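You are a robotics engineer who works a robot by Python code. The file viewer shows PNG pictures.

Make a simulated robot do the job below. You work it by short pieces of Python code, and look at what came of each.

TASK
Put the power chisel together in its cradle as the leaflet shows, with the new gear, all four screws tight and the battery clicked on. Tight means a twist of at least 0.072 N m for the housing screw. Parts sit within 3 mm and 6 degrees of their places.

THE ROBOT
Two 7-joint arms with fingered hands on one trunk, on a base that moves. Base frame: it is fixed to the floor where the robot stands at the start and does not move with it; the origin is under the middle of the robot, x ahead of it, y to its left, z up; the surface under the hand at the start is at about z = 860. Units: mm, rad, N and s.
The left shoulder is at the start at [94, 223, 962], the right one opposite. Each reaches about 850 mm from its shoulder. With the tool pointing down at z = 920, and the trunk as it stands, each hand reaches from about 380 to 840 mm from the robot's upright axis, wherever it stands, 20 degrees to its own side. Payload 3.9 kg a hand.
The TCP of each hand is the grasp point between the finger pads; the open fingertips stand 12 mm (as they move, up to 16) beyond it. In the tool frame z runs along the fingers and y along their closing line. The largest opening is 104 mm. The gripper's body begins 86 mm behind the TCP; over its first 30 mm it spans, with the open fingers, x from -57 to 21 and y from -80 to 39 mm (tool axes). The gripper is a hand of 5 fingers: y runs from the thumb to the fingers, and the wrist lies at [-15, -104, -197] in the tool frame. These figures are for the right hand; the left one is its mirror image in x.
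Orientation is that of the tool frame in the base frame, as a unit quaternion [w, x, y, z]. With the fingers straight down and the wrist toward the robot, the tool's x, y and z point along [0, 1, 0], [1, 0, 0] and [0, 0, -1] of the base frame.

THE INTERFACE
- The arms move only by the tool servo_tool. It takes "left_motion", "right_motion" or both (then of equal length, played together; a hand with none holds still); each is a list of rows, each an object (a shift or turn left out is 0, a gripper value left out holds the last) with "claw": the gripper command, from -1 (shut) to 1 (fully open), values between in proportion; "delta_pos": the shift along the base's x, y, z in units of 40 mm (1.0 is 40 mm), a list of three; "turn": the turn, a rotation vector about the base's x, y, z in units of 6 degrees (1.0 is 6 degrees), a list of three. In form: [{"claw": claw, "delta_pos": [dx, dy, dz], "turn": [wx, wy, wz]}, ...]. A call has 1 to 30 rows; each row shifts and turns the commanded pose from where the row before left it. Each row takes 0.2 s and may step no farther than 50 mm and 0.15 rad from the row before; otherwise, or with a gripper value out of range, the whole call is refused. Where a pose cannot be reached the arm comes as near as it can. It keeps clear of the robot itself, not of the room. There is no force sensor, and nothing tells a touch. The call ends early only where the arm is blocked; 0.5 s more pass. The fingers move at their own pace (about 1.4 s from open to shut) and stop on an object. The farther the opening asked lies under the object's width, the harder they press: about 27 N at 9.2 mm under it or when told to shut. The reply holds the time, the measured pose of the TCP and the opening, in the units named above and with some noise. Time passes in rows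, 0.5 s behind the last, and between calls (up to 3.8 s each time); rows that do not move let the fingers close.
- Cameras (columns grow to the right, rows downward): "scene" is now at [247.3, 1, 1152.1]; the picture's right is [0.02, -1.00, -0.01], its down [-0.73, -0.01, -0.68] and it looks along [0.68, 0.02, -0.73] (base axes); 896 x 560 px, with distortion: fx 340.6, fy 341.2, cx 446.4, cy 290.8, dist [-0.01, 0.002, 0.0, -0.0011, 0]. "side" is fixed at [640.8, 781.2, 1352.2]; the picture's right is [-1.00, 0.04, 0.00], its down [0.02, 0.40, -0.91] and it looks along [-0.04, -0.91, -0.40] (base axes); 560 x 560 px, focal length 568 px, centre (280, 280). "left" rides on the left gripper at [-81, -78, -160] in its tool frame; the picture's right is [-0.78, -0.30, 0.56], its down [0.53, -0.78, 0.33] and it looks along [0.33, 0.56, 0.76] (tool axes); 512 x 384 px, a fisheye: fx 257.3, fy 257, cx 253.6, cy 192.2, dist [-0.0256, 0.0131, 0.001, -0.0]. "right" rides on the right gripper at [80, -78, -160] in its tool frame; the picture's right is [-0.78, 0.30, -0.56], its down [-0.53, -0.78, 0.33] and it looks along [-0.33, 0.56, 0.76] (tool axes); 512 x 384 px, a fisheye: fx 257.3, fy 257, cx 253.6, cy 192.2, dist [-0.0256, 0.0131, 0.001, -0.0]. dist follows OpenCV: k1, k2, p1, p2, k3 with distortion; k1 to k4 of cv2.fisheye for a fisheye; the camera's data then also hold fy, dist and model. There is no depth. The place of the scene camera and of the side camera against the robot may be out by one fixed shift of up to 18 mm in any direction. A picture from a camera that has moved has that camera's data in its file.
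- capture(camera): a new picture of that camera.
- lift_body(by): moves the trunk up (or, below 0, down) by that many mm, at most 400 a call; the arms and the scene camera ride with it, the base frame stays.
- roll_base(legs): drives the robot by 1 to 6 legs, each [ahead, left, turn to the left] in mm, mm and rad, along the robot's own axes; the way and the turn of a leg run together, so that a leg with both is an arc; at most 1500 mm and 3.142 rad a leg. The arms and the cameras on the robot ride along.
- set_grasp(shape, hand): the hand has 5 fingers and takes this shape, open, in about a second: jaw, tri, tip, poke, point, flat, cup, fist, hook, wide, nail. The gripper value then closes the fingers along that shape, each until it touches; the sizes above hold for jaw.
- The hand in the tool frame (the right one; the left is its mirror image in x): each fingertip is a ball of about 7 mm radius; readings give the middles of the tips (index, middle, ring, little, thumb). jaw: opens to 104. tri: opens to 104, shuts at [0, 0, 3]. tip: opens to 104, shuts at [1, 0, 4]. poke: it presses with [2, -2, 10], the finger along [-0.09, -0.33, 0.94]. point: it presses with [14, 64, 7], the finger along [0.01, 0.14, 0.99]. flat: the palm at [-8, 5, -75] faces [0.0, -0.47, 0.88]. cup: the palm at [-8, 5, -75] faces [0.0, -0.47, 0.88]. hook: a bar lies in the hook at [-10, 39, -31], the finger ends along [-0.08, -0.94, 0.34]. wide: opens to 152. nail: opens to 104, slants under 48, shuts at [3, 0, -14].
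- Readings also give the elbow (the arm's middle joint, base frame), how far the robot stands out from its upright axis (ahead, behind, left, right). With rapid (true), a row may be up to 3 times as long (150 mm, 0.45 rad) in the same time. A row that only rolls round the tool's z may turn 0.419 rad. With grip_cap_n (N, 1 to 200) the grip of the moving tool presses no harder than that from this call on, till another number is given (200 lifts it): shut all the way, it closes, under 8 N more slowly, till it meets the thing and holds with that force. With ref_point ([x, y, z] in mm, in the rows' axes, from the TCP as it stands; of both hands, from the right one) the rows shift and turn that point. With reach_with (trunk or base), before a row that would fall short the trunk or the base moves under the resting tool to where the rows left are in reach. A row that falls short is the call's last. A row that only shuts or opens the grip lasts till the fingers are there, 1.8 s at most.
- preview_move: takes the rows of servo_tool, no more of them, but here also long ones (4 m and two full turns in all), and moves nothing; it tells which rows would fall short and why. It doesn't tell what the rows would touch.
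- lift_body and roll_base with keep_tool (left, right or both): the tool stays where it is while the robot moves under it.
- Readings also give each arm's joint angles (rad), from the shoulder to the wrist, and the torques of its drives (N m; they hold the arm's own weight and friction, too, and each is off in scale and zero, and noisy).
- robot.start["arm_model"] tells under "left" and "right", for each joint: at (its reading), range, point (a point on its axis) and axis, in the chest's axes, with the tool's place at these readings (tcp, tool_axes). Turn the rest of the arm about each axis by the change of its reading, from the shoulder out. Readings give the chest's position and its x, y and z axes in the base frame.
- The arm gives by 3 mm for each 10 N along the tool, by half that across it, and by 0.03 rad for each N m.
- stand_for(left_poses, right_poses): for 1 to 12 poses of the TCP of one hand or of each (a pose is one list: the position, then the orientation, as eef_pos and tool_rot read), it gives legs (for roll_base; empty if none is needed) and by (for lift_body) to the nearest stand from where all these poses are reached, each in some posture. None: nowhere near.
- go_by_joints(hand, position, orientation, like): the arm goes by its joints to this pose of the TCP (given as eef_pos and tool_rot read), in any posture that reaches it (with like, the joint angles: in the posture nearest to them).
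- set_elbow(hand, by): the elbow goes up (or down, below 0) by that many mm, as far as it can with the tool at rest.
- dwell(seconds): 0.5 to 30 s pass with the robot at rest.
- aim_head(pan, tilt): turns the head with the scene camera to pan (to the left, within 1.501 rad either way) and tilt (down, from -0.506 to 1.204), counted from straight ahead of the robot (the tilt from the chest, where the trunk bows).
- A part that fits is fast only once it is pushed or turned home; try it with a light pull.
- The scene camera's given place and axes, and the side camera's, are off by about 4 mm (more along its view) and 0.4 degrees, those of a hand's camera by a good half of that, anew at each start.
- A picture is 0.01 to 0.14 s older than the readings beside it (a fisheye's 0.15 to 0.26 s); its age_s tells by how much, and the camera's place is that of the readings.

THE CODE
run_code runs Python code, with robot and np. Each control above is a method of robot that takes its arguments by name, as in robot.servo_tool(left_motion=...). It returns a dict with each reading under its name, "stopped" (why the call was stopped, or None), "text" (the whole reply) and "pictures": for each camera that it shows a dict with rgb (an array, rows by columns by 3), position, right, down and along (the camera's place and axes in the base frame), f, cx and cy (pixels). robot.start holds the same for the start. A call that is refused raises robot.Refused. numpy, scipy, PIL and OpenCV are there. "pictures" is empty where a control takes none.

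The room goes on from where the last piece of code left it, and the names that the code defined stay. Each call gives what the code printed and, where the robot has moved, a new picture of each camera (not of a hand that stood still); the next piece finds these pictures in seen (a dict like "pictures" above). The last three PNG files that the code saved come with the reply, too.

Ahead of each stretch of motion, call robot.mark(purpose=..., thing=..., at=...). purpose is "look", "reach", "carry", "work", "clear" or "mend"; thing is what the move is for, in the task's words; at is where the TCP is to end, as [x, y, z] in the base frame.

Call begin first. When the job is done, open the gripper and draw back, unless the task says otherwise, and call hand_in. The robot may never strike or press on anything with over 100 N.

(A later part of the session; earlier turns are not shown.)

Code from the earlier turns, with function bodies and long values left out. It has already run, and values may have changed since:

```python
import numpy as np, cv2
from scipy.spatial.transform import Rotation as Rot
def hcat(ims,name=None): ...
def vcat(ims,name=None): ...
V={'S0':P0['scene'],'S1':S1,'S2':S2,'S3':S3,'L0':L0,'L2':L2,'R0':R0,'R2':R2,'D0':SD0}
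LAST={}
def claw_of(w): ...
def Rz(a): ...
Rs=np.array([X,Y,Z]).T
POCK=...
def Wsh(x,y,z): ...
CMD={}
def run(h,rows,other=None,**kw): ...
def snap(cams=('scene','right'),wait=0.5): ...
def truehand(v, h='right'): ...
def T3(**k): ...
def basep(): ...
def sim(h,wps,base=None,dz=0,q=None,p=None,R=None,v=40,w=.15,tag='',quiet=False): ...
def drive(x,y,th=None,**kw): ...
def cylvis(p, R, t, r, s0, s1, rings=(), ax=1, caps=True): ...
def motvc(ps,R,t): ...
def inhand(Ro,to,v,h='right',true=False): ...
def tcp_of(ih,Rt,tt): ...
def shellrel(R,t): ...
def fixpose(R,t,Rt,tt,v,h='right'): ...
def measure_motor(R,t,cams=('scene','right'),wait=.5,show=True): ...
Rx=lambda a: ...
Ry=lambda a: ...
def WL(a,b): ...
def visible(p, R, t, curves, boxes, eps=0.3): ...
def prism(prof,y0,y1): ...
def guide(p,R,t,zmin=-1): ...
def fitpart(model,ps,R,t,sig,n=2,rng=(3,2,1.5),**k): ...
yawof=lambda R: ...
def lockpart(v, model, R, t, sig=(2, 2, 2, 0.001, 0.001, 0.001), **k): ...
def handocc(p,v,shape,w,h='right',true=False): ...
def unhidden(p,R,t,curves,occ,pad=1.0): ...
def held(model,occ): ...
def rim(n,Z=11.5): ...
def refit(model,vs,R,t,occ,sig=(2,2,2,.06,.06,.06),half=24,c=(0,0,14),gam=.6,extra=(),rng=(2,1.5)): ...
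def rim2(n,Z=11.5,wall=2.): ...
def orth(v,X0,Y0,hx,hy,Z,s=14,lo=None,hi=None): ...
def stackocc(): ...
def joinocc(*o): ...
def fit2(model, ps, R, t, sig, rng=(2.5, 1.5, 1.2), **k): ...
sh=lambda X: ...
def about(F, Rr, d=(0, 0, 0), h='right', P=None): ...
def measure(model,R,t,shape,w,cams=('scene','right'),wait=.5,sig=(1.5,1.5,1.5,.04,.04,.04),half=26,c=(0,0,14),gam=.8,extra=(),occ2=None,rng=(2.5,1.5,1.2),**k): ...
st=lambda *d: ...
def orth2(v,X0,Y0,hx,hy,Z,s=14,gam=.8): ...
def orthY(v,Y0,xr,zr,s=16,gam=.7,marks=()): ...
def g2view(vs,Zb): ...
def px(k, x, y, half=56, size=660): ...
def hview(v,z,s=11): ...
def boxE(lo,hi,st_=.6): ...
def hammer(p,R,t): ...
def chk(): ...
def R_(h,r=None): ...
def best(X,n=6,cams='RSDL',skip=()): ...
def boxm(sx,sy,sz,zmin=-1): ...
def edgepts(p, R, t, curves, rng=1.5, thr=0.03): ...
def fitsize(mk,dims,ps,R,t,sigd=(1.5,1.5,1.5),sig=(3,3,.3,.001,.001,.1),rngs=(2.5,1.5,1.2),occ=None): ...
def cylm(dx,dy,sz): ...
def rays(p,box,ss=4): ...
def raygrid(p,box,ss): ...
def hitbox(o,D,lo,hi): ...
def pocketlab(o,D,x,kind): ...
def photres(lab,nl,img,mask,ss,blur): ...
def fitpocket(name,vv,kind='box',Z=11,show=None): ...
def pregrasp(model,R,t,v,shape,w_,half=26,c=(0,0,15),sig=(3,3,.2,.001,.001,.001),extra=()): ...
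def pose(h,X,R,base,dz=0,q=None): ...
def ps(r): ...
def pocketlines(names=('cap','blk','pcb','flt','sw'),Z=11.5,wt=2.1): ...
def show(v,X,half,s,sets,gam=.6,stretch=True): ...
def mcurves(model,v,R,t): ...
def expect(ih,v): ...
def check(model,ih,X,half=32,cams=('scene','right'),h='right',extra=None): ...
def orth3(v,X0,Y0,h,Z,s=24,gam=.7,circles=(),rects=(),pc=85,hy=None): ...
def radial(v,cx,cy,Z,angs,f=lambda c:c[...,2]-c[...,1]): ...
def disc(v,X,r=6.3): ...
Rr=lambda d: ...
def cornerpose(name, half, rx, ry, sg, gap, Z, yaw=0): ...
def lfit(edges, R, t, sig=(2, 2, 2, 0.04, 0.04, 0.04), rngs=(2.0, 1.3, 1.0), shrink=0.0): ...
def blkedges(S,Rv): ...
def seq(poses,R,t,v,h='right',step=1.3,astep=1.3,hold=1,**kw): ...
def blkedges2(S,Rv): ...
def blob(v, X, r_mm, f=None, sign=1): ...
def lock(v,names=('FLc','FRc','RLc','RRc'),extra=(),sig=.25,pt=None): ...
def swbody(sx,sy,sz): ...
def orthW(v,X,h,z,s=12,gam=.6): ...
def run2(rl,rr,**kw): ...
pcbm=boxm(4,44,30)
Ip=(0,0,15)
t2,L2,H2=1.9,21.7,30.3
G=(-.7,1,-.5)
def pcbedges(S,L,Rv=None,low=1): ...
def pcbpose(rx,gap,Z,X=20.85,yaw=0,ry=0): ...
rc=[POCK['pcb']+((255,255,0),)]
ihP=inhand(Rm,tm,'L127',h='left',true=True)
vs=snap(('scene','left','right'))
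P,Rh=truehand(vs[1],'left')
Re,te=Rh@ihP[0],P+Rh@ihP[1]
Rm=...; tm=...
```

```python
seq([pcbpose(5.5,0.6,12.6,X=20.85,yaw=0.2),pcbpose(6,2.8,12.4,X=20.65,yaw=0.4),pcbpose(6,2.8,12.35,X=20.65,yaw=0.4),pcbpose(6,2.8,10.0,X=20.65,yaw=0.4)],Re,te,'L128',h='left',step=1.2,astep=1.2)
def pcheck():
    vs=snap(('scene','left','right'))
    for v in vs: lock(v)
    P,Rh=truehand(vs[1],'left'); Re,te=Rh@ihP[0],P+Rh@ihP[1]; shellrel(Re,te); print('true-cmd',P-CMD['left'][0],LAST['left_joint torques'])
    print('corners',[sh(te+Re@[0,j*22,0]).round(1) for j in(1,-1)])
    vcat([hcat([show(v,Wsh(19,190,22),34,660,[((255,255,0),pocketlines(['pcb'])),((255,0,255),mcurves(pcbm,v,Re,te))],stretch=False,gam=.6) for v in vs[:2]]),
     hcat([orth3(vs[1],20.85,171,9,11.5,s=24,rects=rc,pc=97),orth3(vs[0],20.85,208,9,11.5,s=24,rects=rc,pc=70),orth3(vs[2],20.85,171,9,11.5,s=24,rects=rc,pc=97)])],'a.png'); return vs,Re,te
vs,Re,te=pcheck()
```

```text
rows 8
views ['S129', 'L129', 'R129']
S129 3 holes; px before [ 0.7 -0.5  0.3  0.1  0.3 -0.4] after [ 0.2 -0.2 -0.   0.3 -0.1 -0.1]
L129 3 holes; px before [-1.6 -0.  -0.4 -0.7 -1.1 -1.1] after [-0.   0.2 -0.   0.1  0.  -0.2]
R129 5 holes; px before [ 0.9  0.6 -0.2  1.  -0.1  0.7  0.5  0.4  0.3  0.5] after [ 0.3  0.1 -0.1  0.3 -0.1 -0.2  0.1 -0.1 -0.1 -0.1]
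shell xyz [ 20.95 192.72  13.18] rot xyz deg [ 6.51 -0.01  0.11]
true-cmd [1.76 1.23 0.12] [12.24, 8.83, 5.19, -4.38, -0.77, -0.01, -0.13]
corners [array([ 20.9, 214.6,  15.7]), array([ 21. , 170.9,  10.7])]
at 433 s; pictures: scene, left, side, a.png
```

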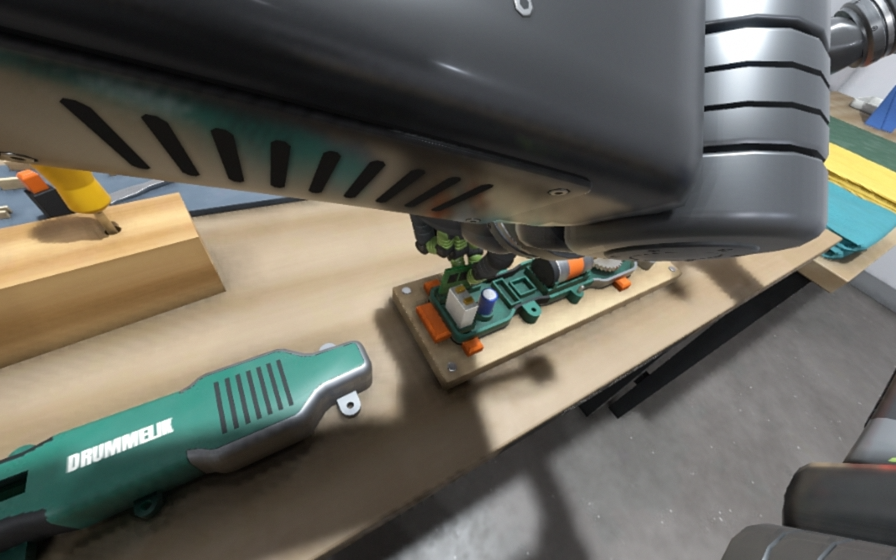

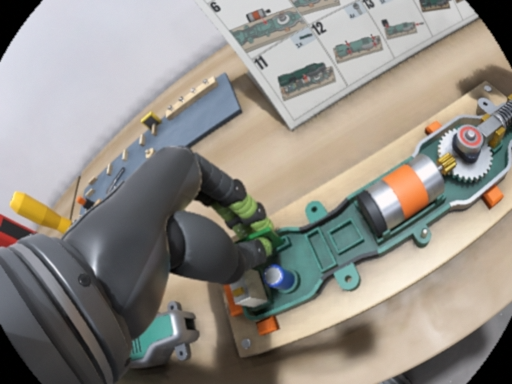

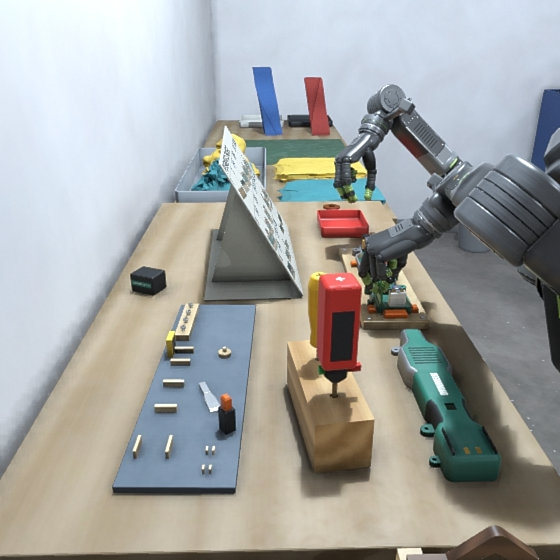

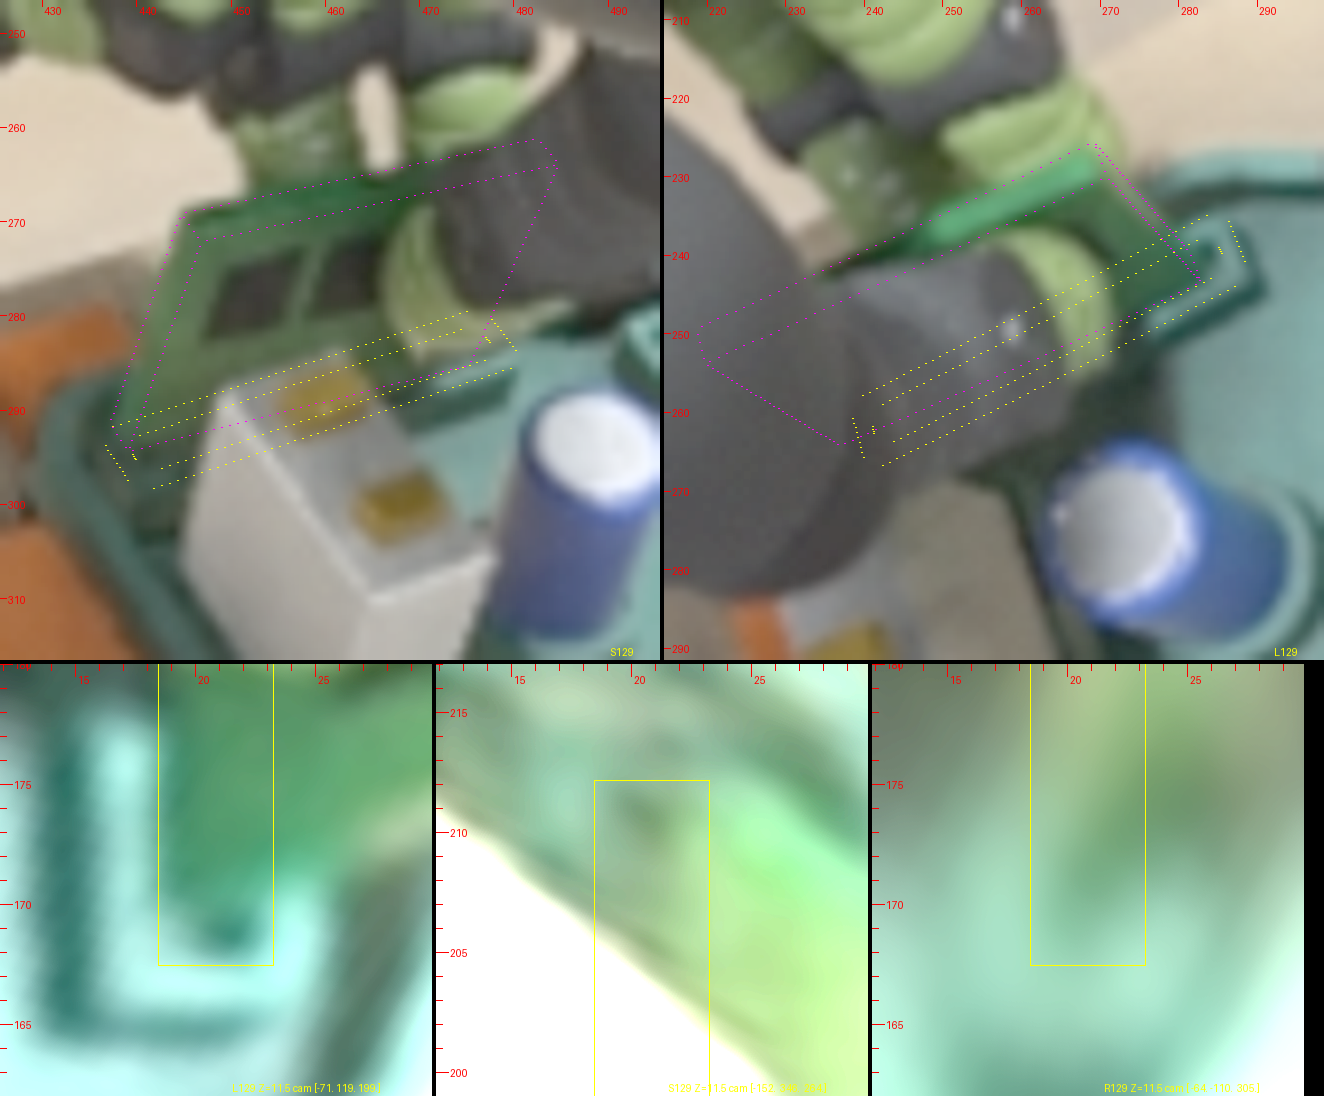

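```python
run('left',[st(-0.15,0,-1.0),st(0,0,-1.1),st(0,0,0)])
vs,Re,te=pcheck()
```

```text
views ['S130', 'L130', 'R130']
S130 3 holes; px before [ 0.8 -0.4  0.3  0.   0.3 -0.4] after [ 0.3 -0.1 -0.1  0.2 -0.1 -0.1]
L130 3 holes; px before [0.2 0.5 0.6 0.4 0.1 0.2] after [ 0.1  0.1  0.1  0.1 -0.2 -0.1]
R130 5 holes; px before [ 0.8  0.7 -0.2  1.  -0.1  0.7  0.5  0.4  0.3  0.5] after [ 0.2  0.2 -0.1  0.3 -0.1 -0.2  0.1 -0.2 -0.  -0.2]
shell xyz [ 20.58 192.35  10.22] rot xyz deg [6.4  0.04 0.12]
true-cmd [ 1.55  0.91 -0.73] [11.72, 8.14, 4.95, -4.59, -0.59, -0.04, -0.12]
corners [array([ 20.5, 214.2,  12.7]), array([ 20.6, 170.5,   7.8])]
at 434 s; pictures: scene, side, a.png
```

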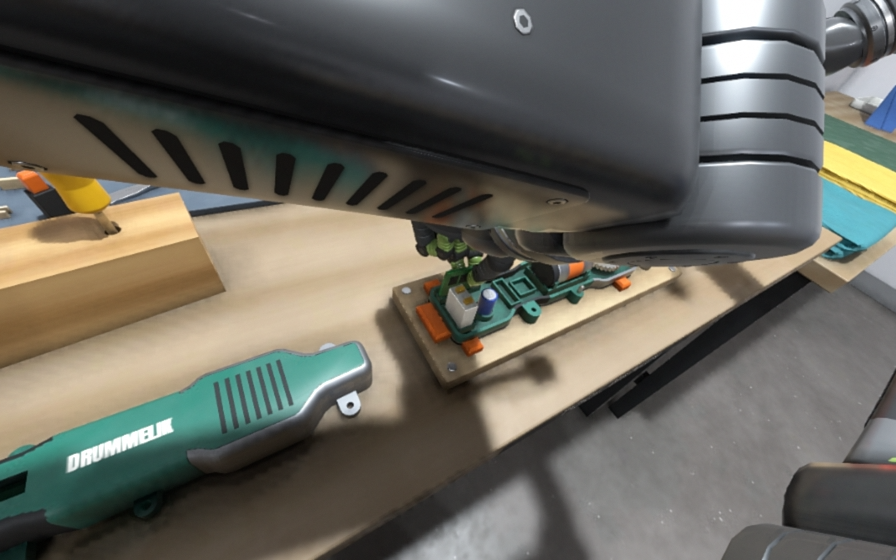

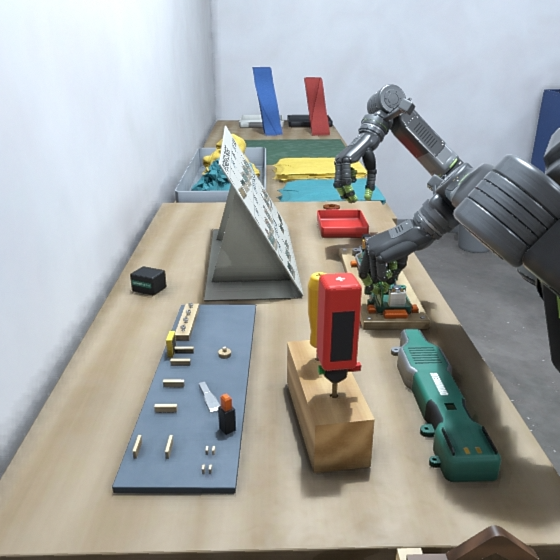

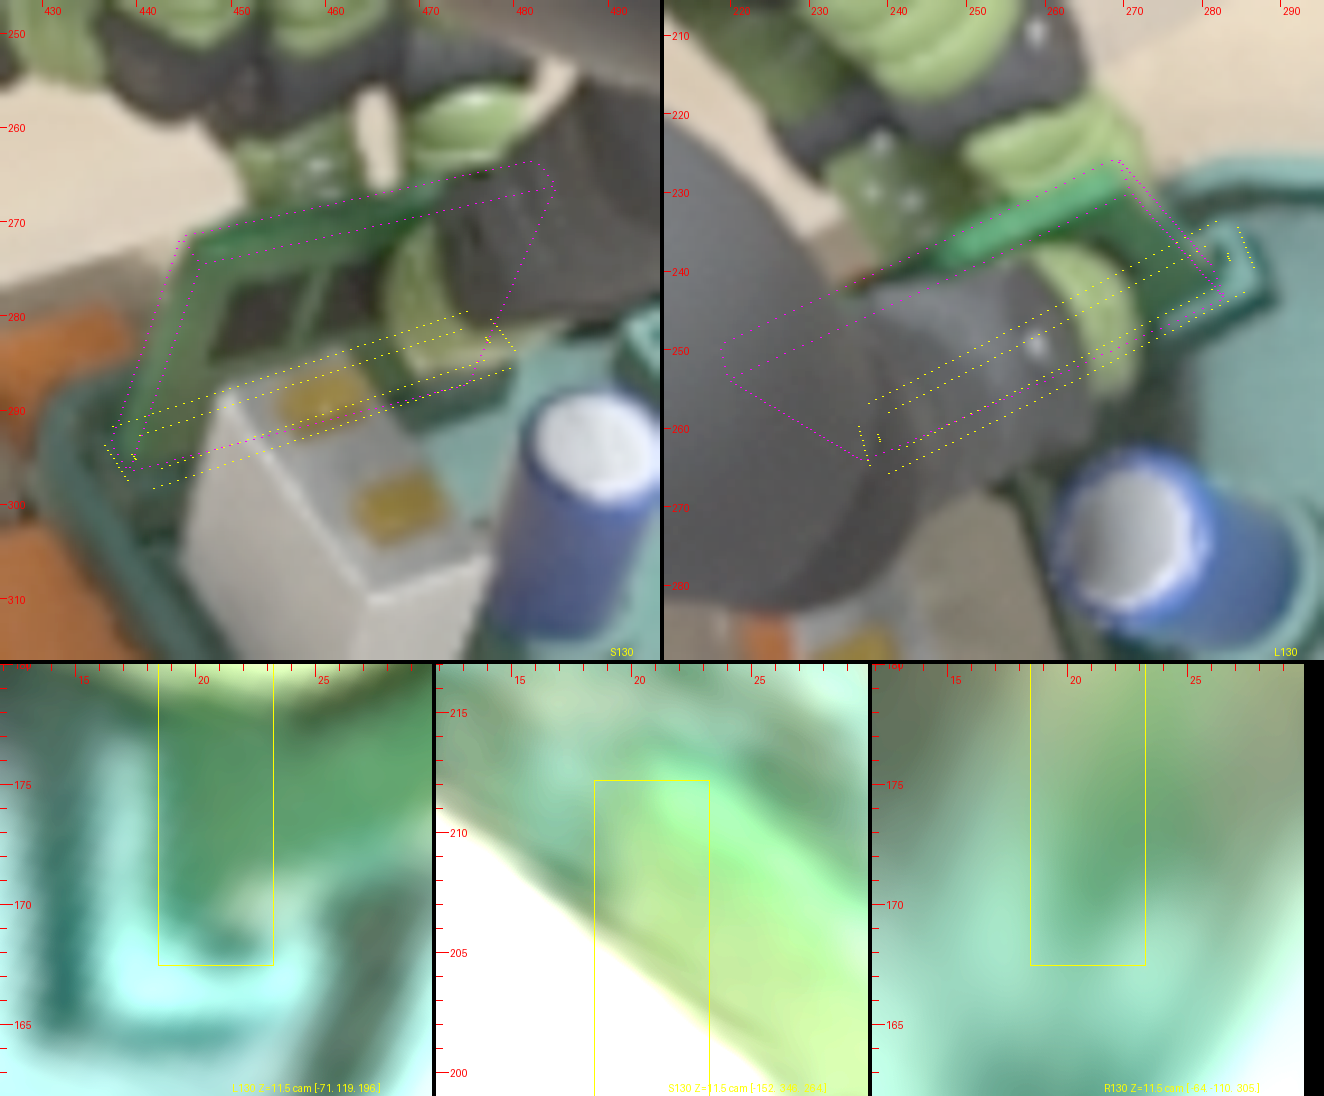

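```python
seq([pcbpose(6,1.3,8.0,X=20.7,yaw=0.1),pcbpose(3.5,0.9,7.6,X=20.7,yaw=0.1),pcbpose(1.5,0.9,7.0,X=20.7,yaw=0.1)],Re,te,'L130',h='left',step=1.0,astep=1.1)
vs,Re,te=pcheck()
P,Rh=truehand(vs[1],'left'); print(np.array([sh(P+Rh@np.array(x)) for x in LAST['left_fingertips']]).round(1))
```

```text
rows 7
views ['S131', 'L131', 'R131']
S131 3 holes; px before [ 1.  -0.3  0.3  0.1  0.4 -0.4] after [ 0.4 -0.1 -0.2  0.2 -0.2 -0.1]
L131 3 holes; px before [-2.   1.2  0.  -0.1 -1.6  0.3] after [ 0.   0.1  0.1  0.  -0.1 -0.1]
R131 4 holes; px before [-0.1  1.  -0.1  0.7  0.5  0.4  0.3  0.7] after [-0.   0.3 -0.1 -0.2  0.2 -0.1  0.   0. ]
shell xyz [ 20.3  190.04   7.78] rot xyz deg [1.42 0.06 0.28]
true-cmd [ 1.23  0.65 -0.52] [10.58, 7.42, 4.17, -3.55, -0.14, -0.11, -0.21]
corners [array([ 20.2, 212. ,   8.3]), array([ 20.4, 168. ,   7.2])]
[[ 27.3 173.   32.8]
 [ 26.7 192.1  29.1]
 [ 12.8 220.5  93.5]
 [ 11.1 233.   95.2]
 [ 13.4 181.   30.9]]
at 437 s; pictures: scene, left, side, a.png
```

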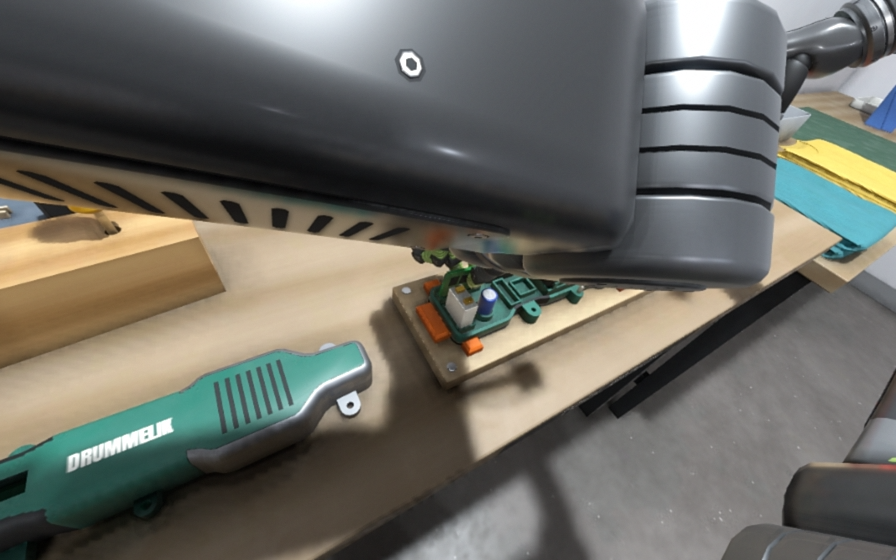

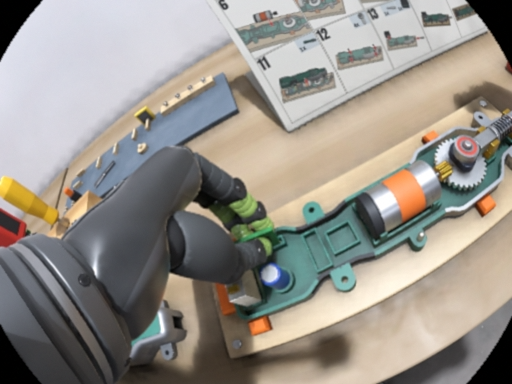

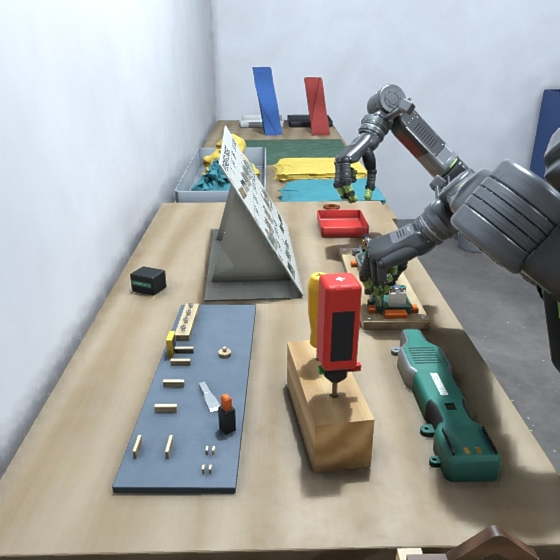

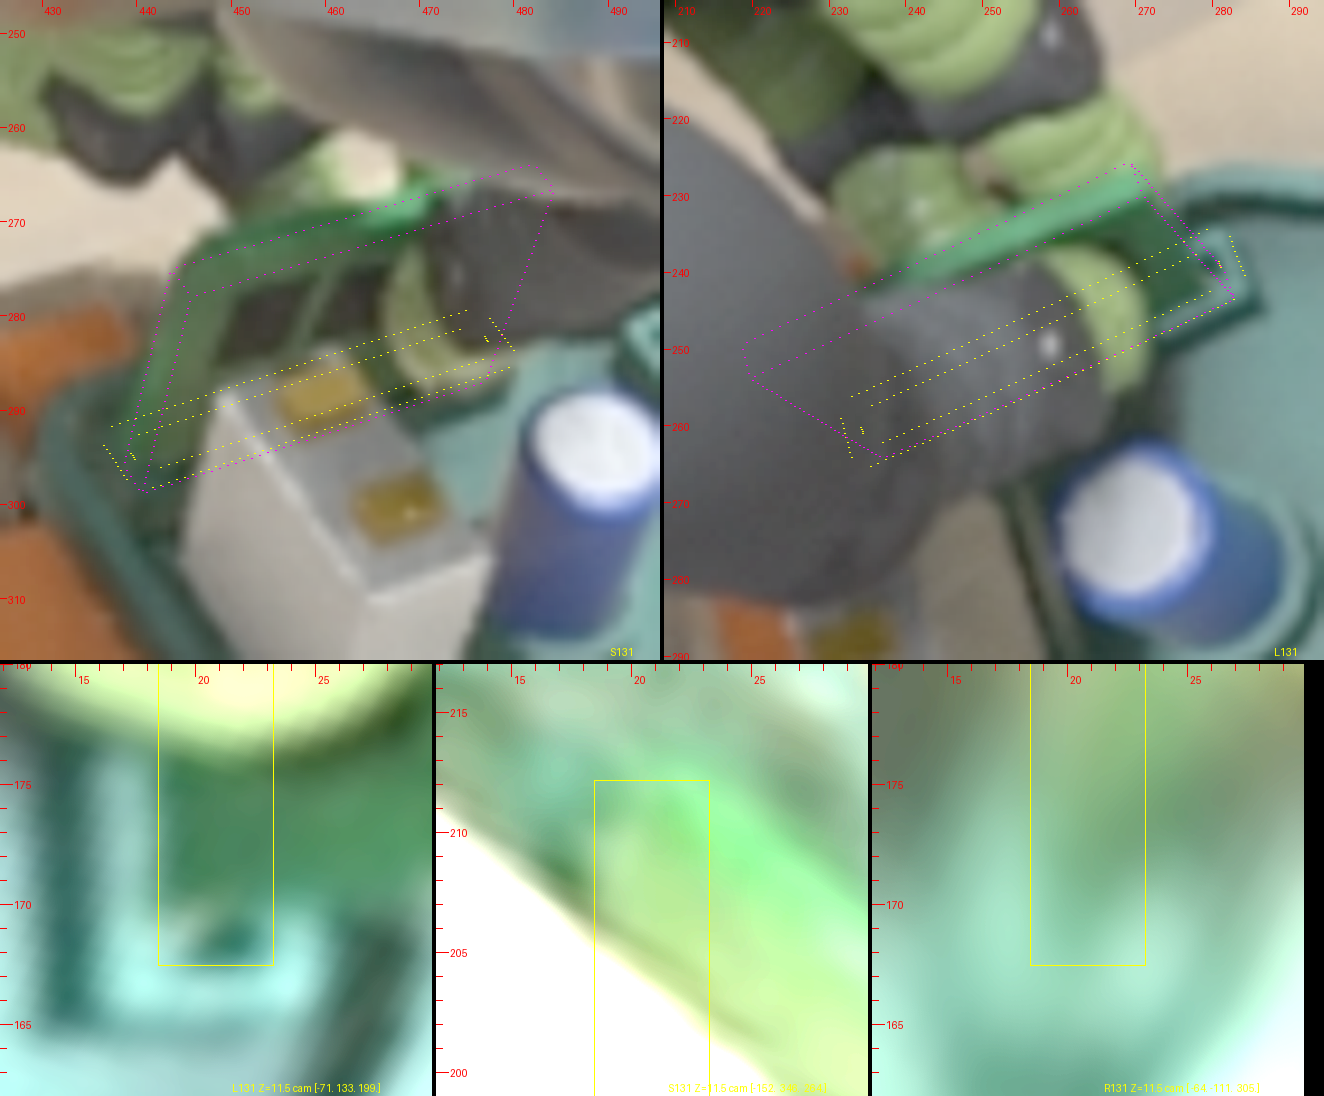

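```python
seq([pcbpose(4.5,1.5,9.0,X=20.8,yaw=0),pcbpose(7,1.5,9.2,X=20.8,yaw=0),pcbpose(7,0.3,9.2,X=20.8,yaw=0),pcbpose(7,0.3,9.15,X=20.8,yaw=0),pcbpose(4,0.2,8.2,X=20.8,yaw=0),pcbpose(2,0.2,7.8,X=20.8,yaw=0)],Re,te,'L131',h='left',step=1.2,astep=1.3)
vs,Re,te=pcheck()
```

```text
rows 12
views ['S132', 'L132', 'R132']
S132 3 holes; px before [ 0.8 -0.2  0.2 -0.1  0.3 -0.3] after [ 0.3 -0.  -0.2  0.1 -0.1 -0.1]
L132 3 holes; px before [-0.2 -0.4 -0.5 -0.3 -0.3 -0.8] after [ 0.   0.1 -0.   0.1 -0.  -0.2]
R132 5 holes; px before [ 0.8  0.7 -0.   0.9 -0.1  0.7  0.6  0.4  0.4  0.5] after [ 0.2  0.3 -0.   0.3 -0.2 -0.1  0.1 -0.2 -0.  -0.2]
shell xyz [ 20.18 191.22   9.52] rot xyz deg [ 2.1  -0.21  0.26]
true-cmd [0.57 2.2  0.43] [11.84, 7.02, 5.18, -3.54, -0.55, -0.18, -0.13]
corners [array([ 20.1, 213.2,  10.3]), array([ 20.3, 169.2,   8.7])]
at 441 s; pictures: scene, side, a.png
```

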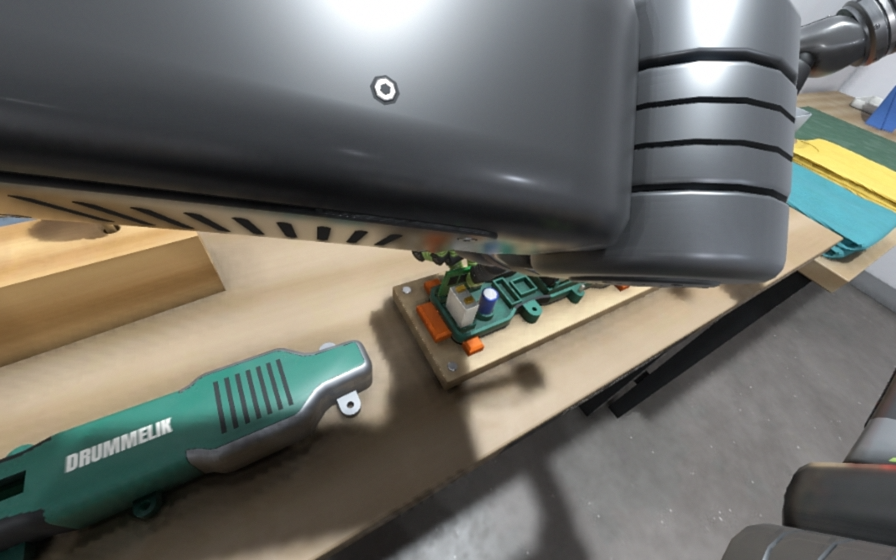

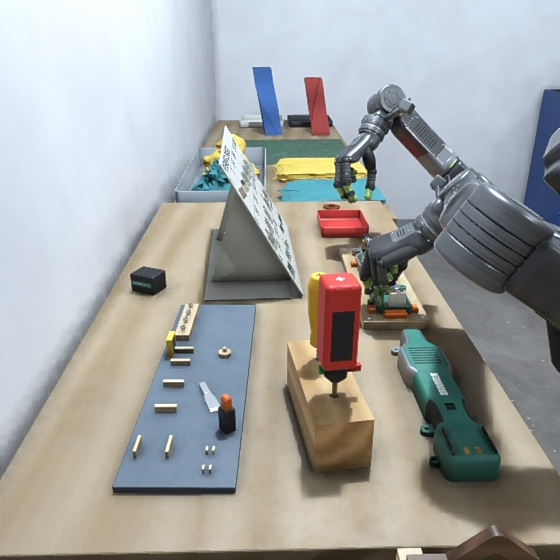

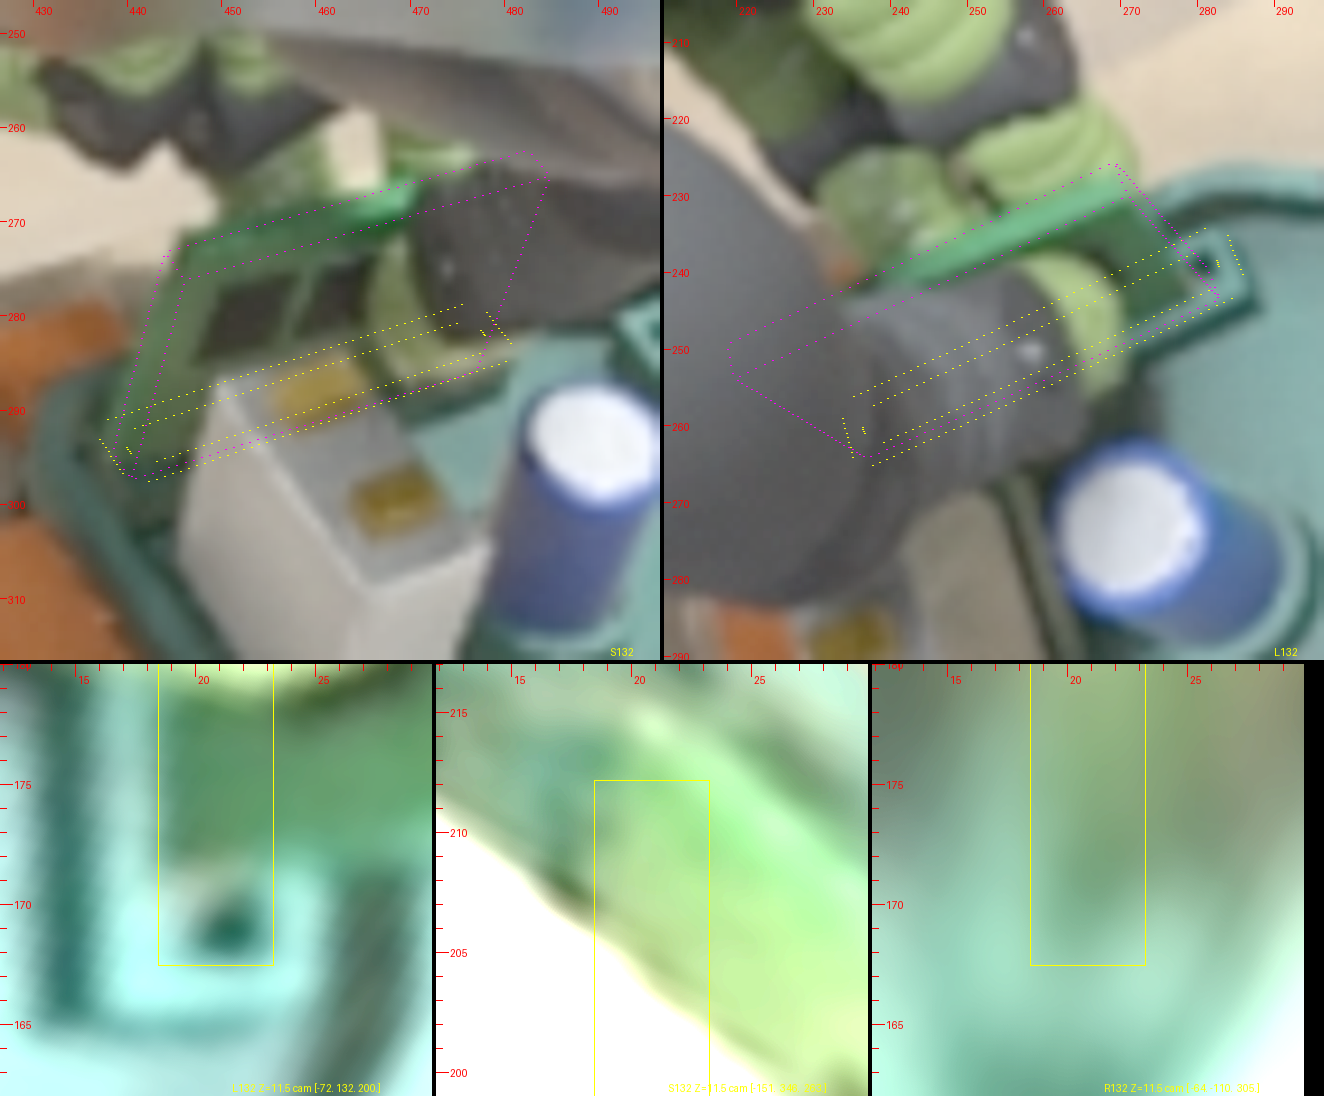

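```python
print(LAST['left_joint angles'],LAST['left_elbow'])
run('left',[st(0.3,0,1.0),st(0.1,-1.0,0.1),st(0,-1.0,0),st(0,-1.0,0),st(0,-0.8,0),st(0,0,0)])
vs,Re,te=pcheck()
Rm,tm=lfit(pcbedges(*vs,low=0)+[(vs[0],(t2,L2,3),(t2,L2,12),Ip,G),(vs[1],(-t2,-L2,6),(-t2,-L2,26),(-t2,0,15),(0,-1,0))],Re@Rx(3.5),te+[0,1.5,.3],sig=(.5,1.5,1,.04,.02,.008))
print('corners',[sh(tm+Rm@[0,j*22,0]).round(1) for j in(1,-1)])
```

```text
[2.428, -0.236, -1.534, 1.686, 1.36, -1.51, 2.012] [386.6, 211.9, 1131.9]
views ['S133', 'L133', 'R133']
S133 3 holes; px before [ 0.7 -0.3  0.3  0.   0.3 -0.3] after [ 0.3 -0.1 -0.1  0.2 -0.1 -0.1]
L133 3 holes; px before [ 1.  -1.2  0.5 -0.9  0.8 -1.7] after [ 0.1  0.1  0.1  0.1 -0.2 -0.2]
R133 5 holes; px before [ 0.8  0.8 -0.   0.9 -0.2  0.7  0.4  0.4  0.3  0.5] after [ 0.2  0.2  0.   0.2 -0.2 -0.1  0.  -0.2 -0.  -0.2]
shell xyz [ 21.19 187.85   9.35] rot xyz deg [ 1.99 -0.21  0.27]
true-cmd [ 1.13  2.66 -0.83] [12.19, 6.7, 6.21, -4.11, -0.89, 0.28, -0.09]
corners [array([ 21.1, 209.8,  10.1]), array([ 21.3, 165.9,   8.6])]
lfit n 27 res px [ 0.2  0.5  0.2  0.7 -0.6 -0.6 -0.1 -0.1  0.3  0.2  0.2 -0.   0.4 -0.2 -0.4 -0.1  0.3 -0.2 -0.2  0.3  0.2 -0.1  0.2  0.3  0.4 -0.4  0.1] sd [0.4  0.43 0.5  0.97 1.02 0.59]
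shell xyz [ 22.13 189.49   9.44] rot xyz deg [ 4.24 -1.11 -0.23]
corners [array([ 22.2, 211.4,  11.1]), array([ 22.1, 167.5,   7.8])]
at 443 s; pictures: scene, left, side, a.png
```

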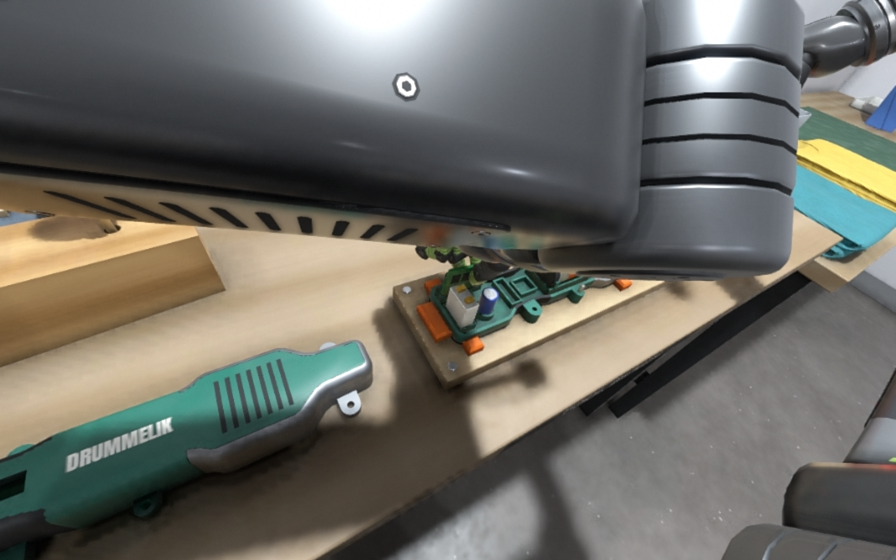

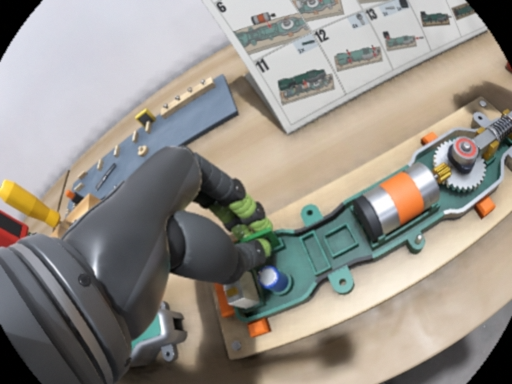

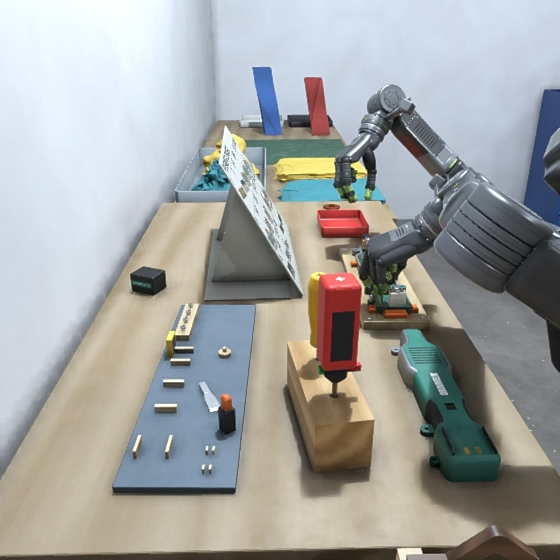

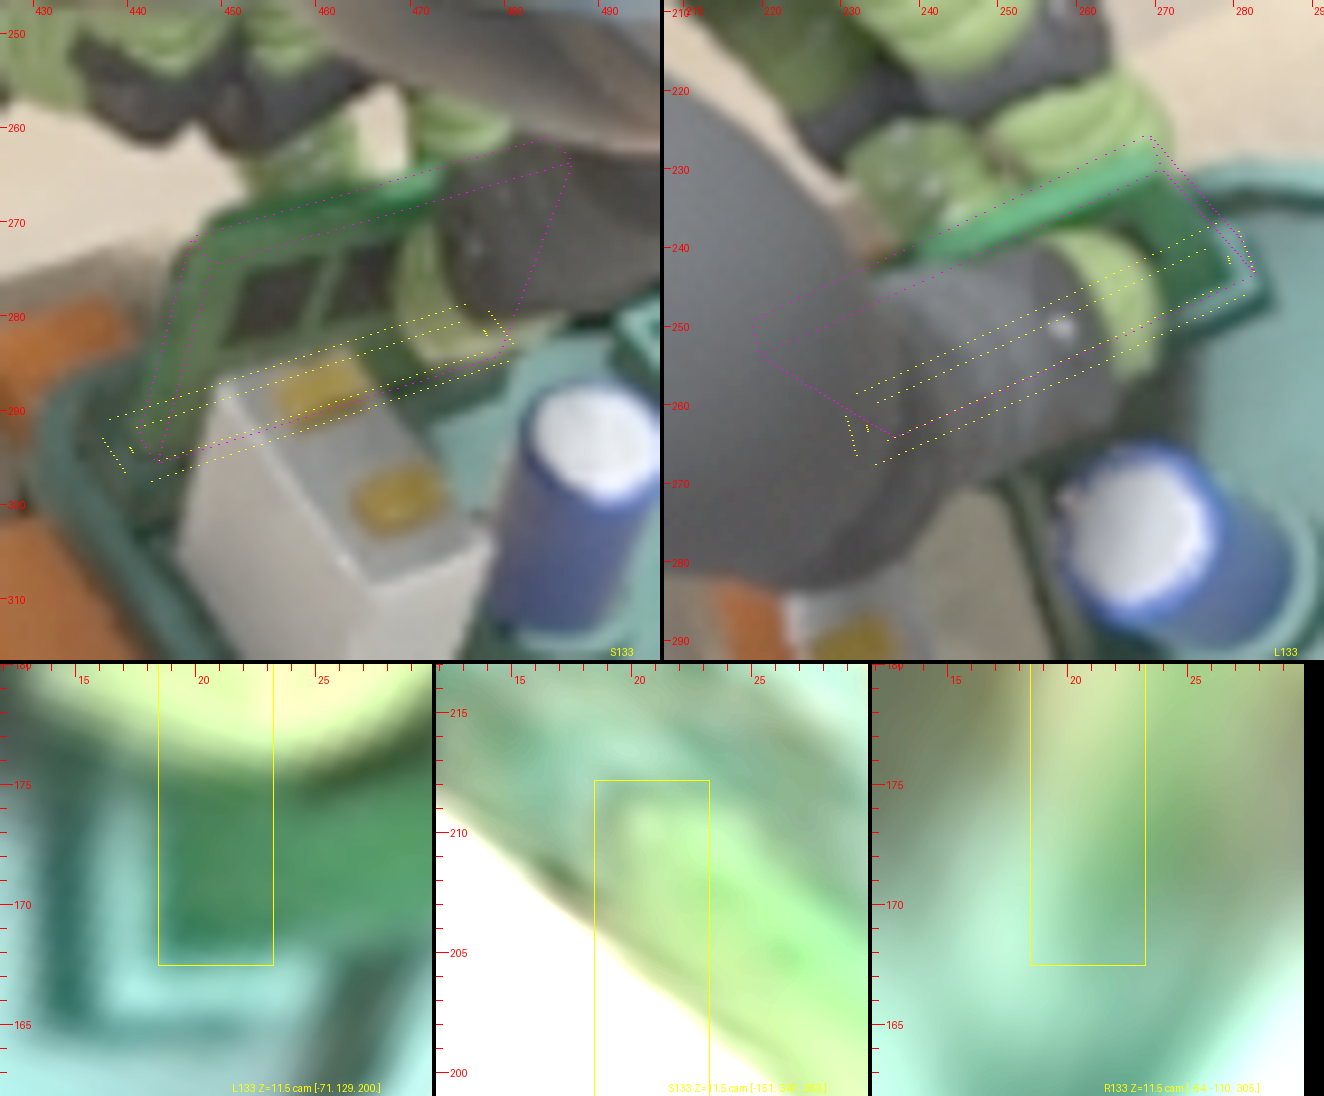

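```python
Pt=truehand(vs[1],'left')[0]; F=Wsh(20.85,167.6,11.5)
rows=[]; p,R=CMD['left']
for an,d in ((-0.5,(-0.2,0,-1.0)),(-1.2,(-0.3,0,-1.8)),(-2.0,(-0.3,0,-2.3))):
    q,Rq=about(F,Rx(an),d,h='left',P=Pt); rows.append({'delta_pos':[float(x) for x in (q-p)/40],'turn':[float(x) for x in np.degrees(Rot.from_matrix(Rq@R.T).as_rotvec())/6]}); p,R=q,Rq
run('left',rows+[st(0,0,0)])
ihP=inhand(Rm,tm-[1.0,0,0],vs[1],h='left',true=True)
vs,Re,te=pcheck()
```

```text
views ['S134', 'L134', 'R134']
S134 3 holes; px before [ 0.7 -0.3  0.2 -0.1  0.2 -0.2] after [ 0.3 -0.1 -0.1  0.1 -0.1  0. ]
L134 3 holes; px before [ 0.3  0.6 -0.2  0.7 -0.4  1.1] after [ 0.2 -0.   0.1 -0.  -0.2  0. ]
R134 4 holes; px before [-0.4  0.4 -0.2  0.5  0.2  0.3  0.2  0.3] after [-0.2  0.   0.  -0.   0.1  0.   0.  -0. ]
shell xyz [ 20.71 189.29   5.8 ] rot xyz deg [ 2.45 -1.05 -0.17]
true-cmd [ 1.06  2.49 -1.45] [12.77, 6.18, 6.11, -3.83, -0.72, 0.25, -0.14]
corners [array([ 20.8, 211.3,   6.7]), array([ 20.7, 167.3,   4.9])]
at 444 s; pictures: scene, left, side, a.png
```

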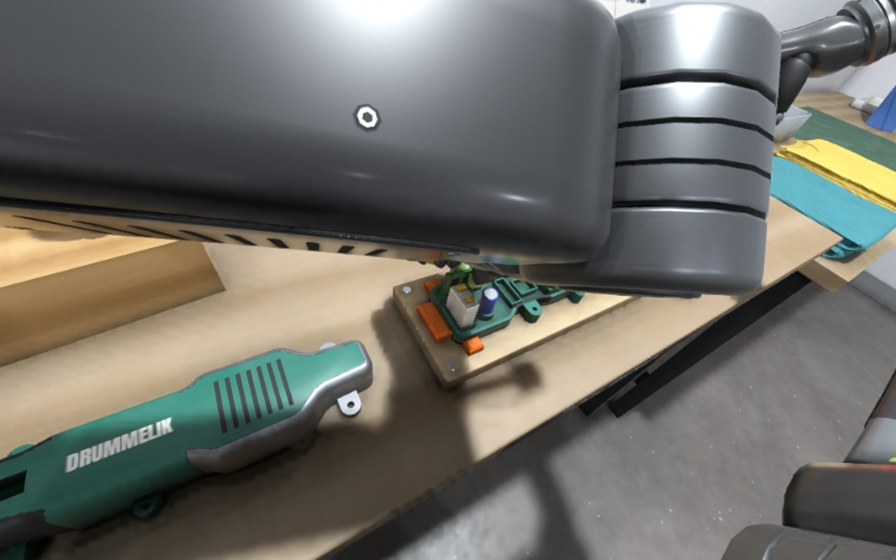

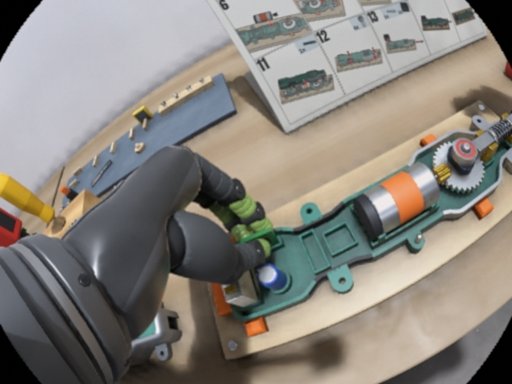

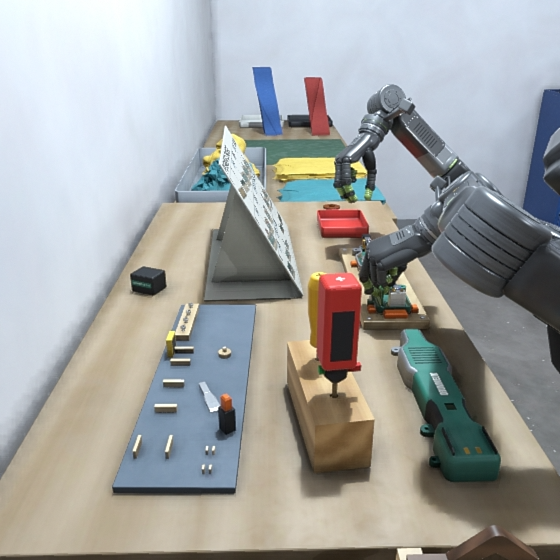

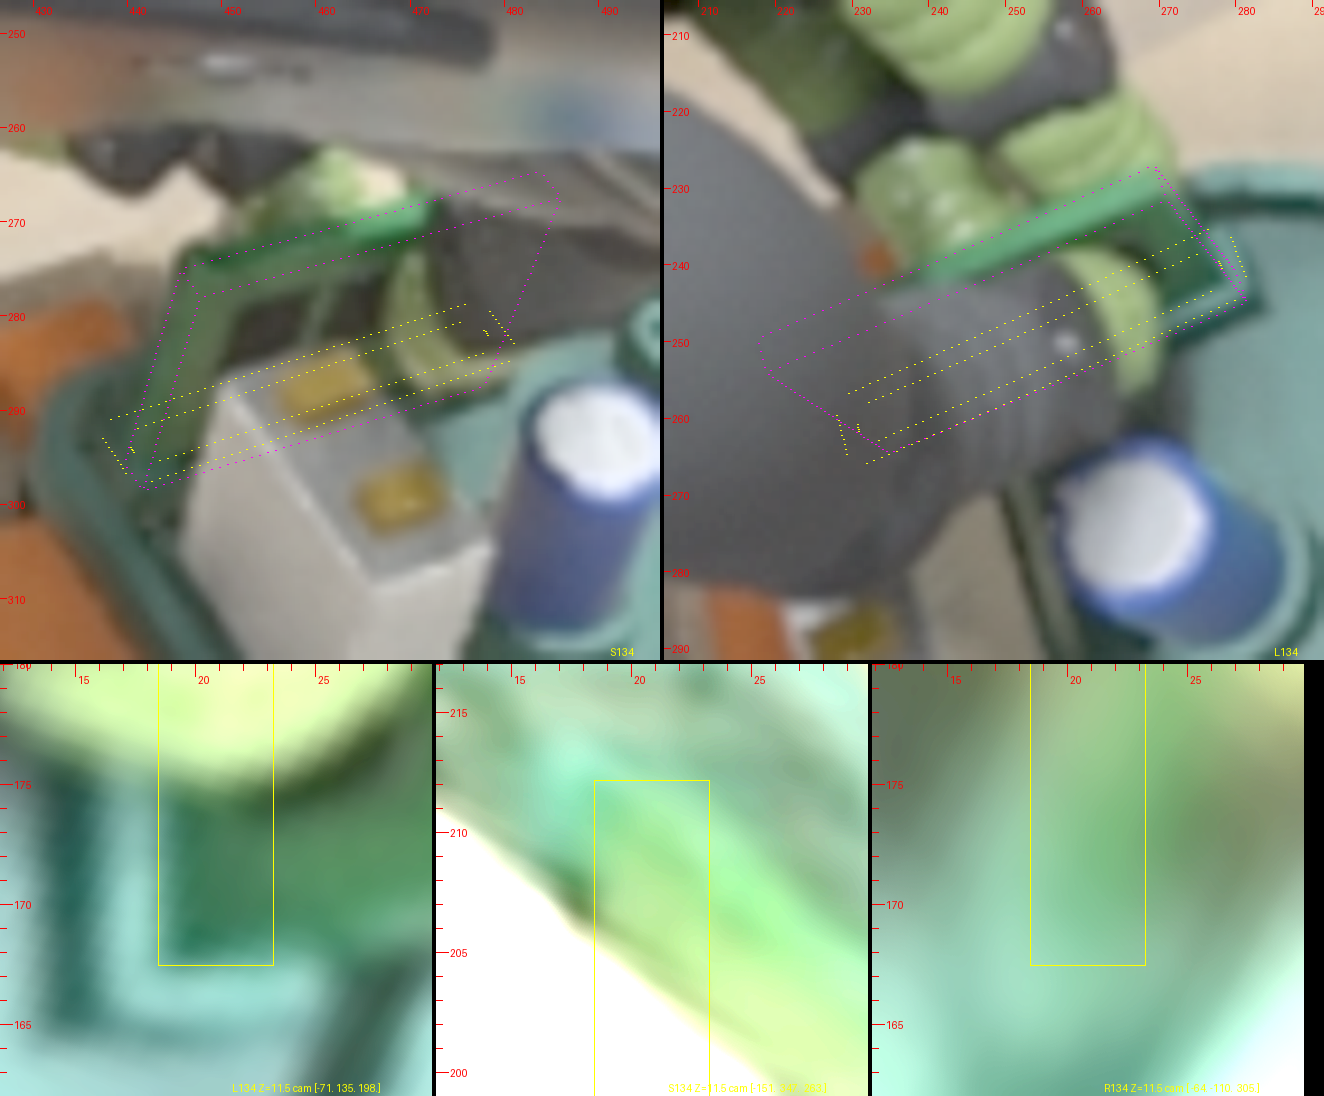

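```python
p,R=CMD['left']
robot.mark(purpose='clear',thing='circuit board',at=[float(x) for x in p+[0,0,40]])
run('left',[dict(st(-0.5,0,0.3),claw=claw_of(7.5)),st(-0.4,0,1.8),dict(st(0,0,4),claw=claw_of(9)),dict(st(0,0,8),claw=claw_of(16)),st(1,0,12),st(2,0,10),st(1,0,4)])
vs=snap(('scene','left','right'))
for v in vs: lock(v)
Rq,tq=Rs,Wsh(20.85,189.8,3.3)
hcat([show(v,Wsh(14,190,22),38,440,[((255,255,0),pocketlines(['pcb'])),((255,0,255),mcurves(pcbm,v,Rq,tq))],stretch=False,gam=.6) for v in vs],'a.png')
```

```text
views ['S135', 'L135', 'R135']
S135 6 holes; px before [ 0.6  0.   0.4 -0.   0.4 -0.1  0.4  0.   0.5  0.1  0.5  0.1] after [ 0.1 -0.  -0.1 -0.1 -0.1 -0.1 -0.   0.   0.1  0.1  0.   0.1]
L135 4 holes; px before [-0.5  0.4  0.3  0.4  0.1  0.2 -0.1  0.7] after [-0.1 -0.1  0.1 -0.  -0.1 -0.1  0.1  0.2]
R135 5 holes; px before [ 0.2  0.3 -0.1  0.6 -0.2  0.4  0.1  0.4  0.1  0.4] after [ 0.1 -0.1  0.   0.1 -0.1 -0.1 -0.   0.1 -0.   0. ]
at 447 s; pictures: scene, left, side, a.png
```

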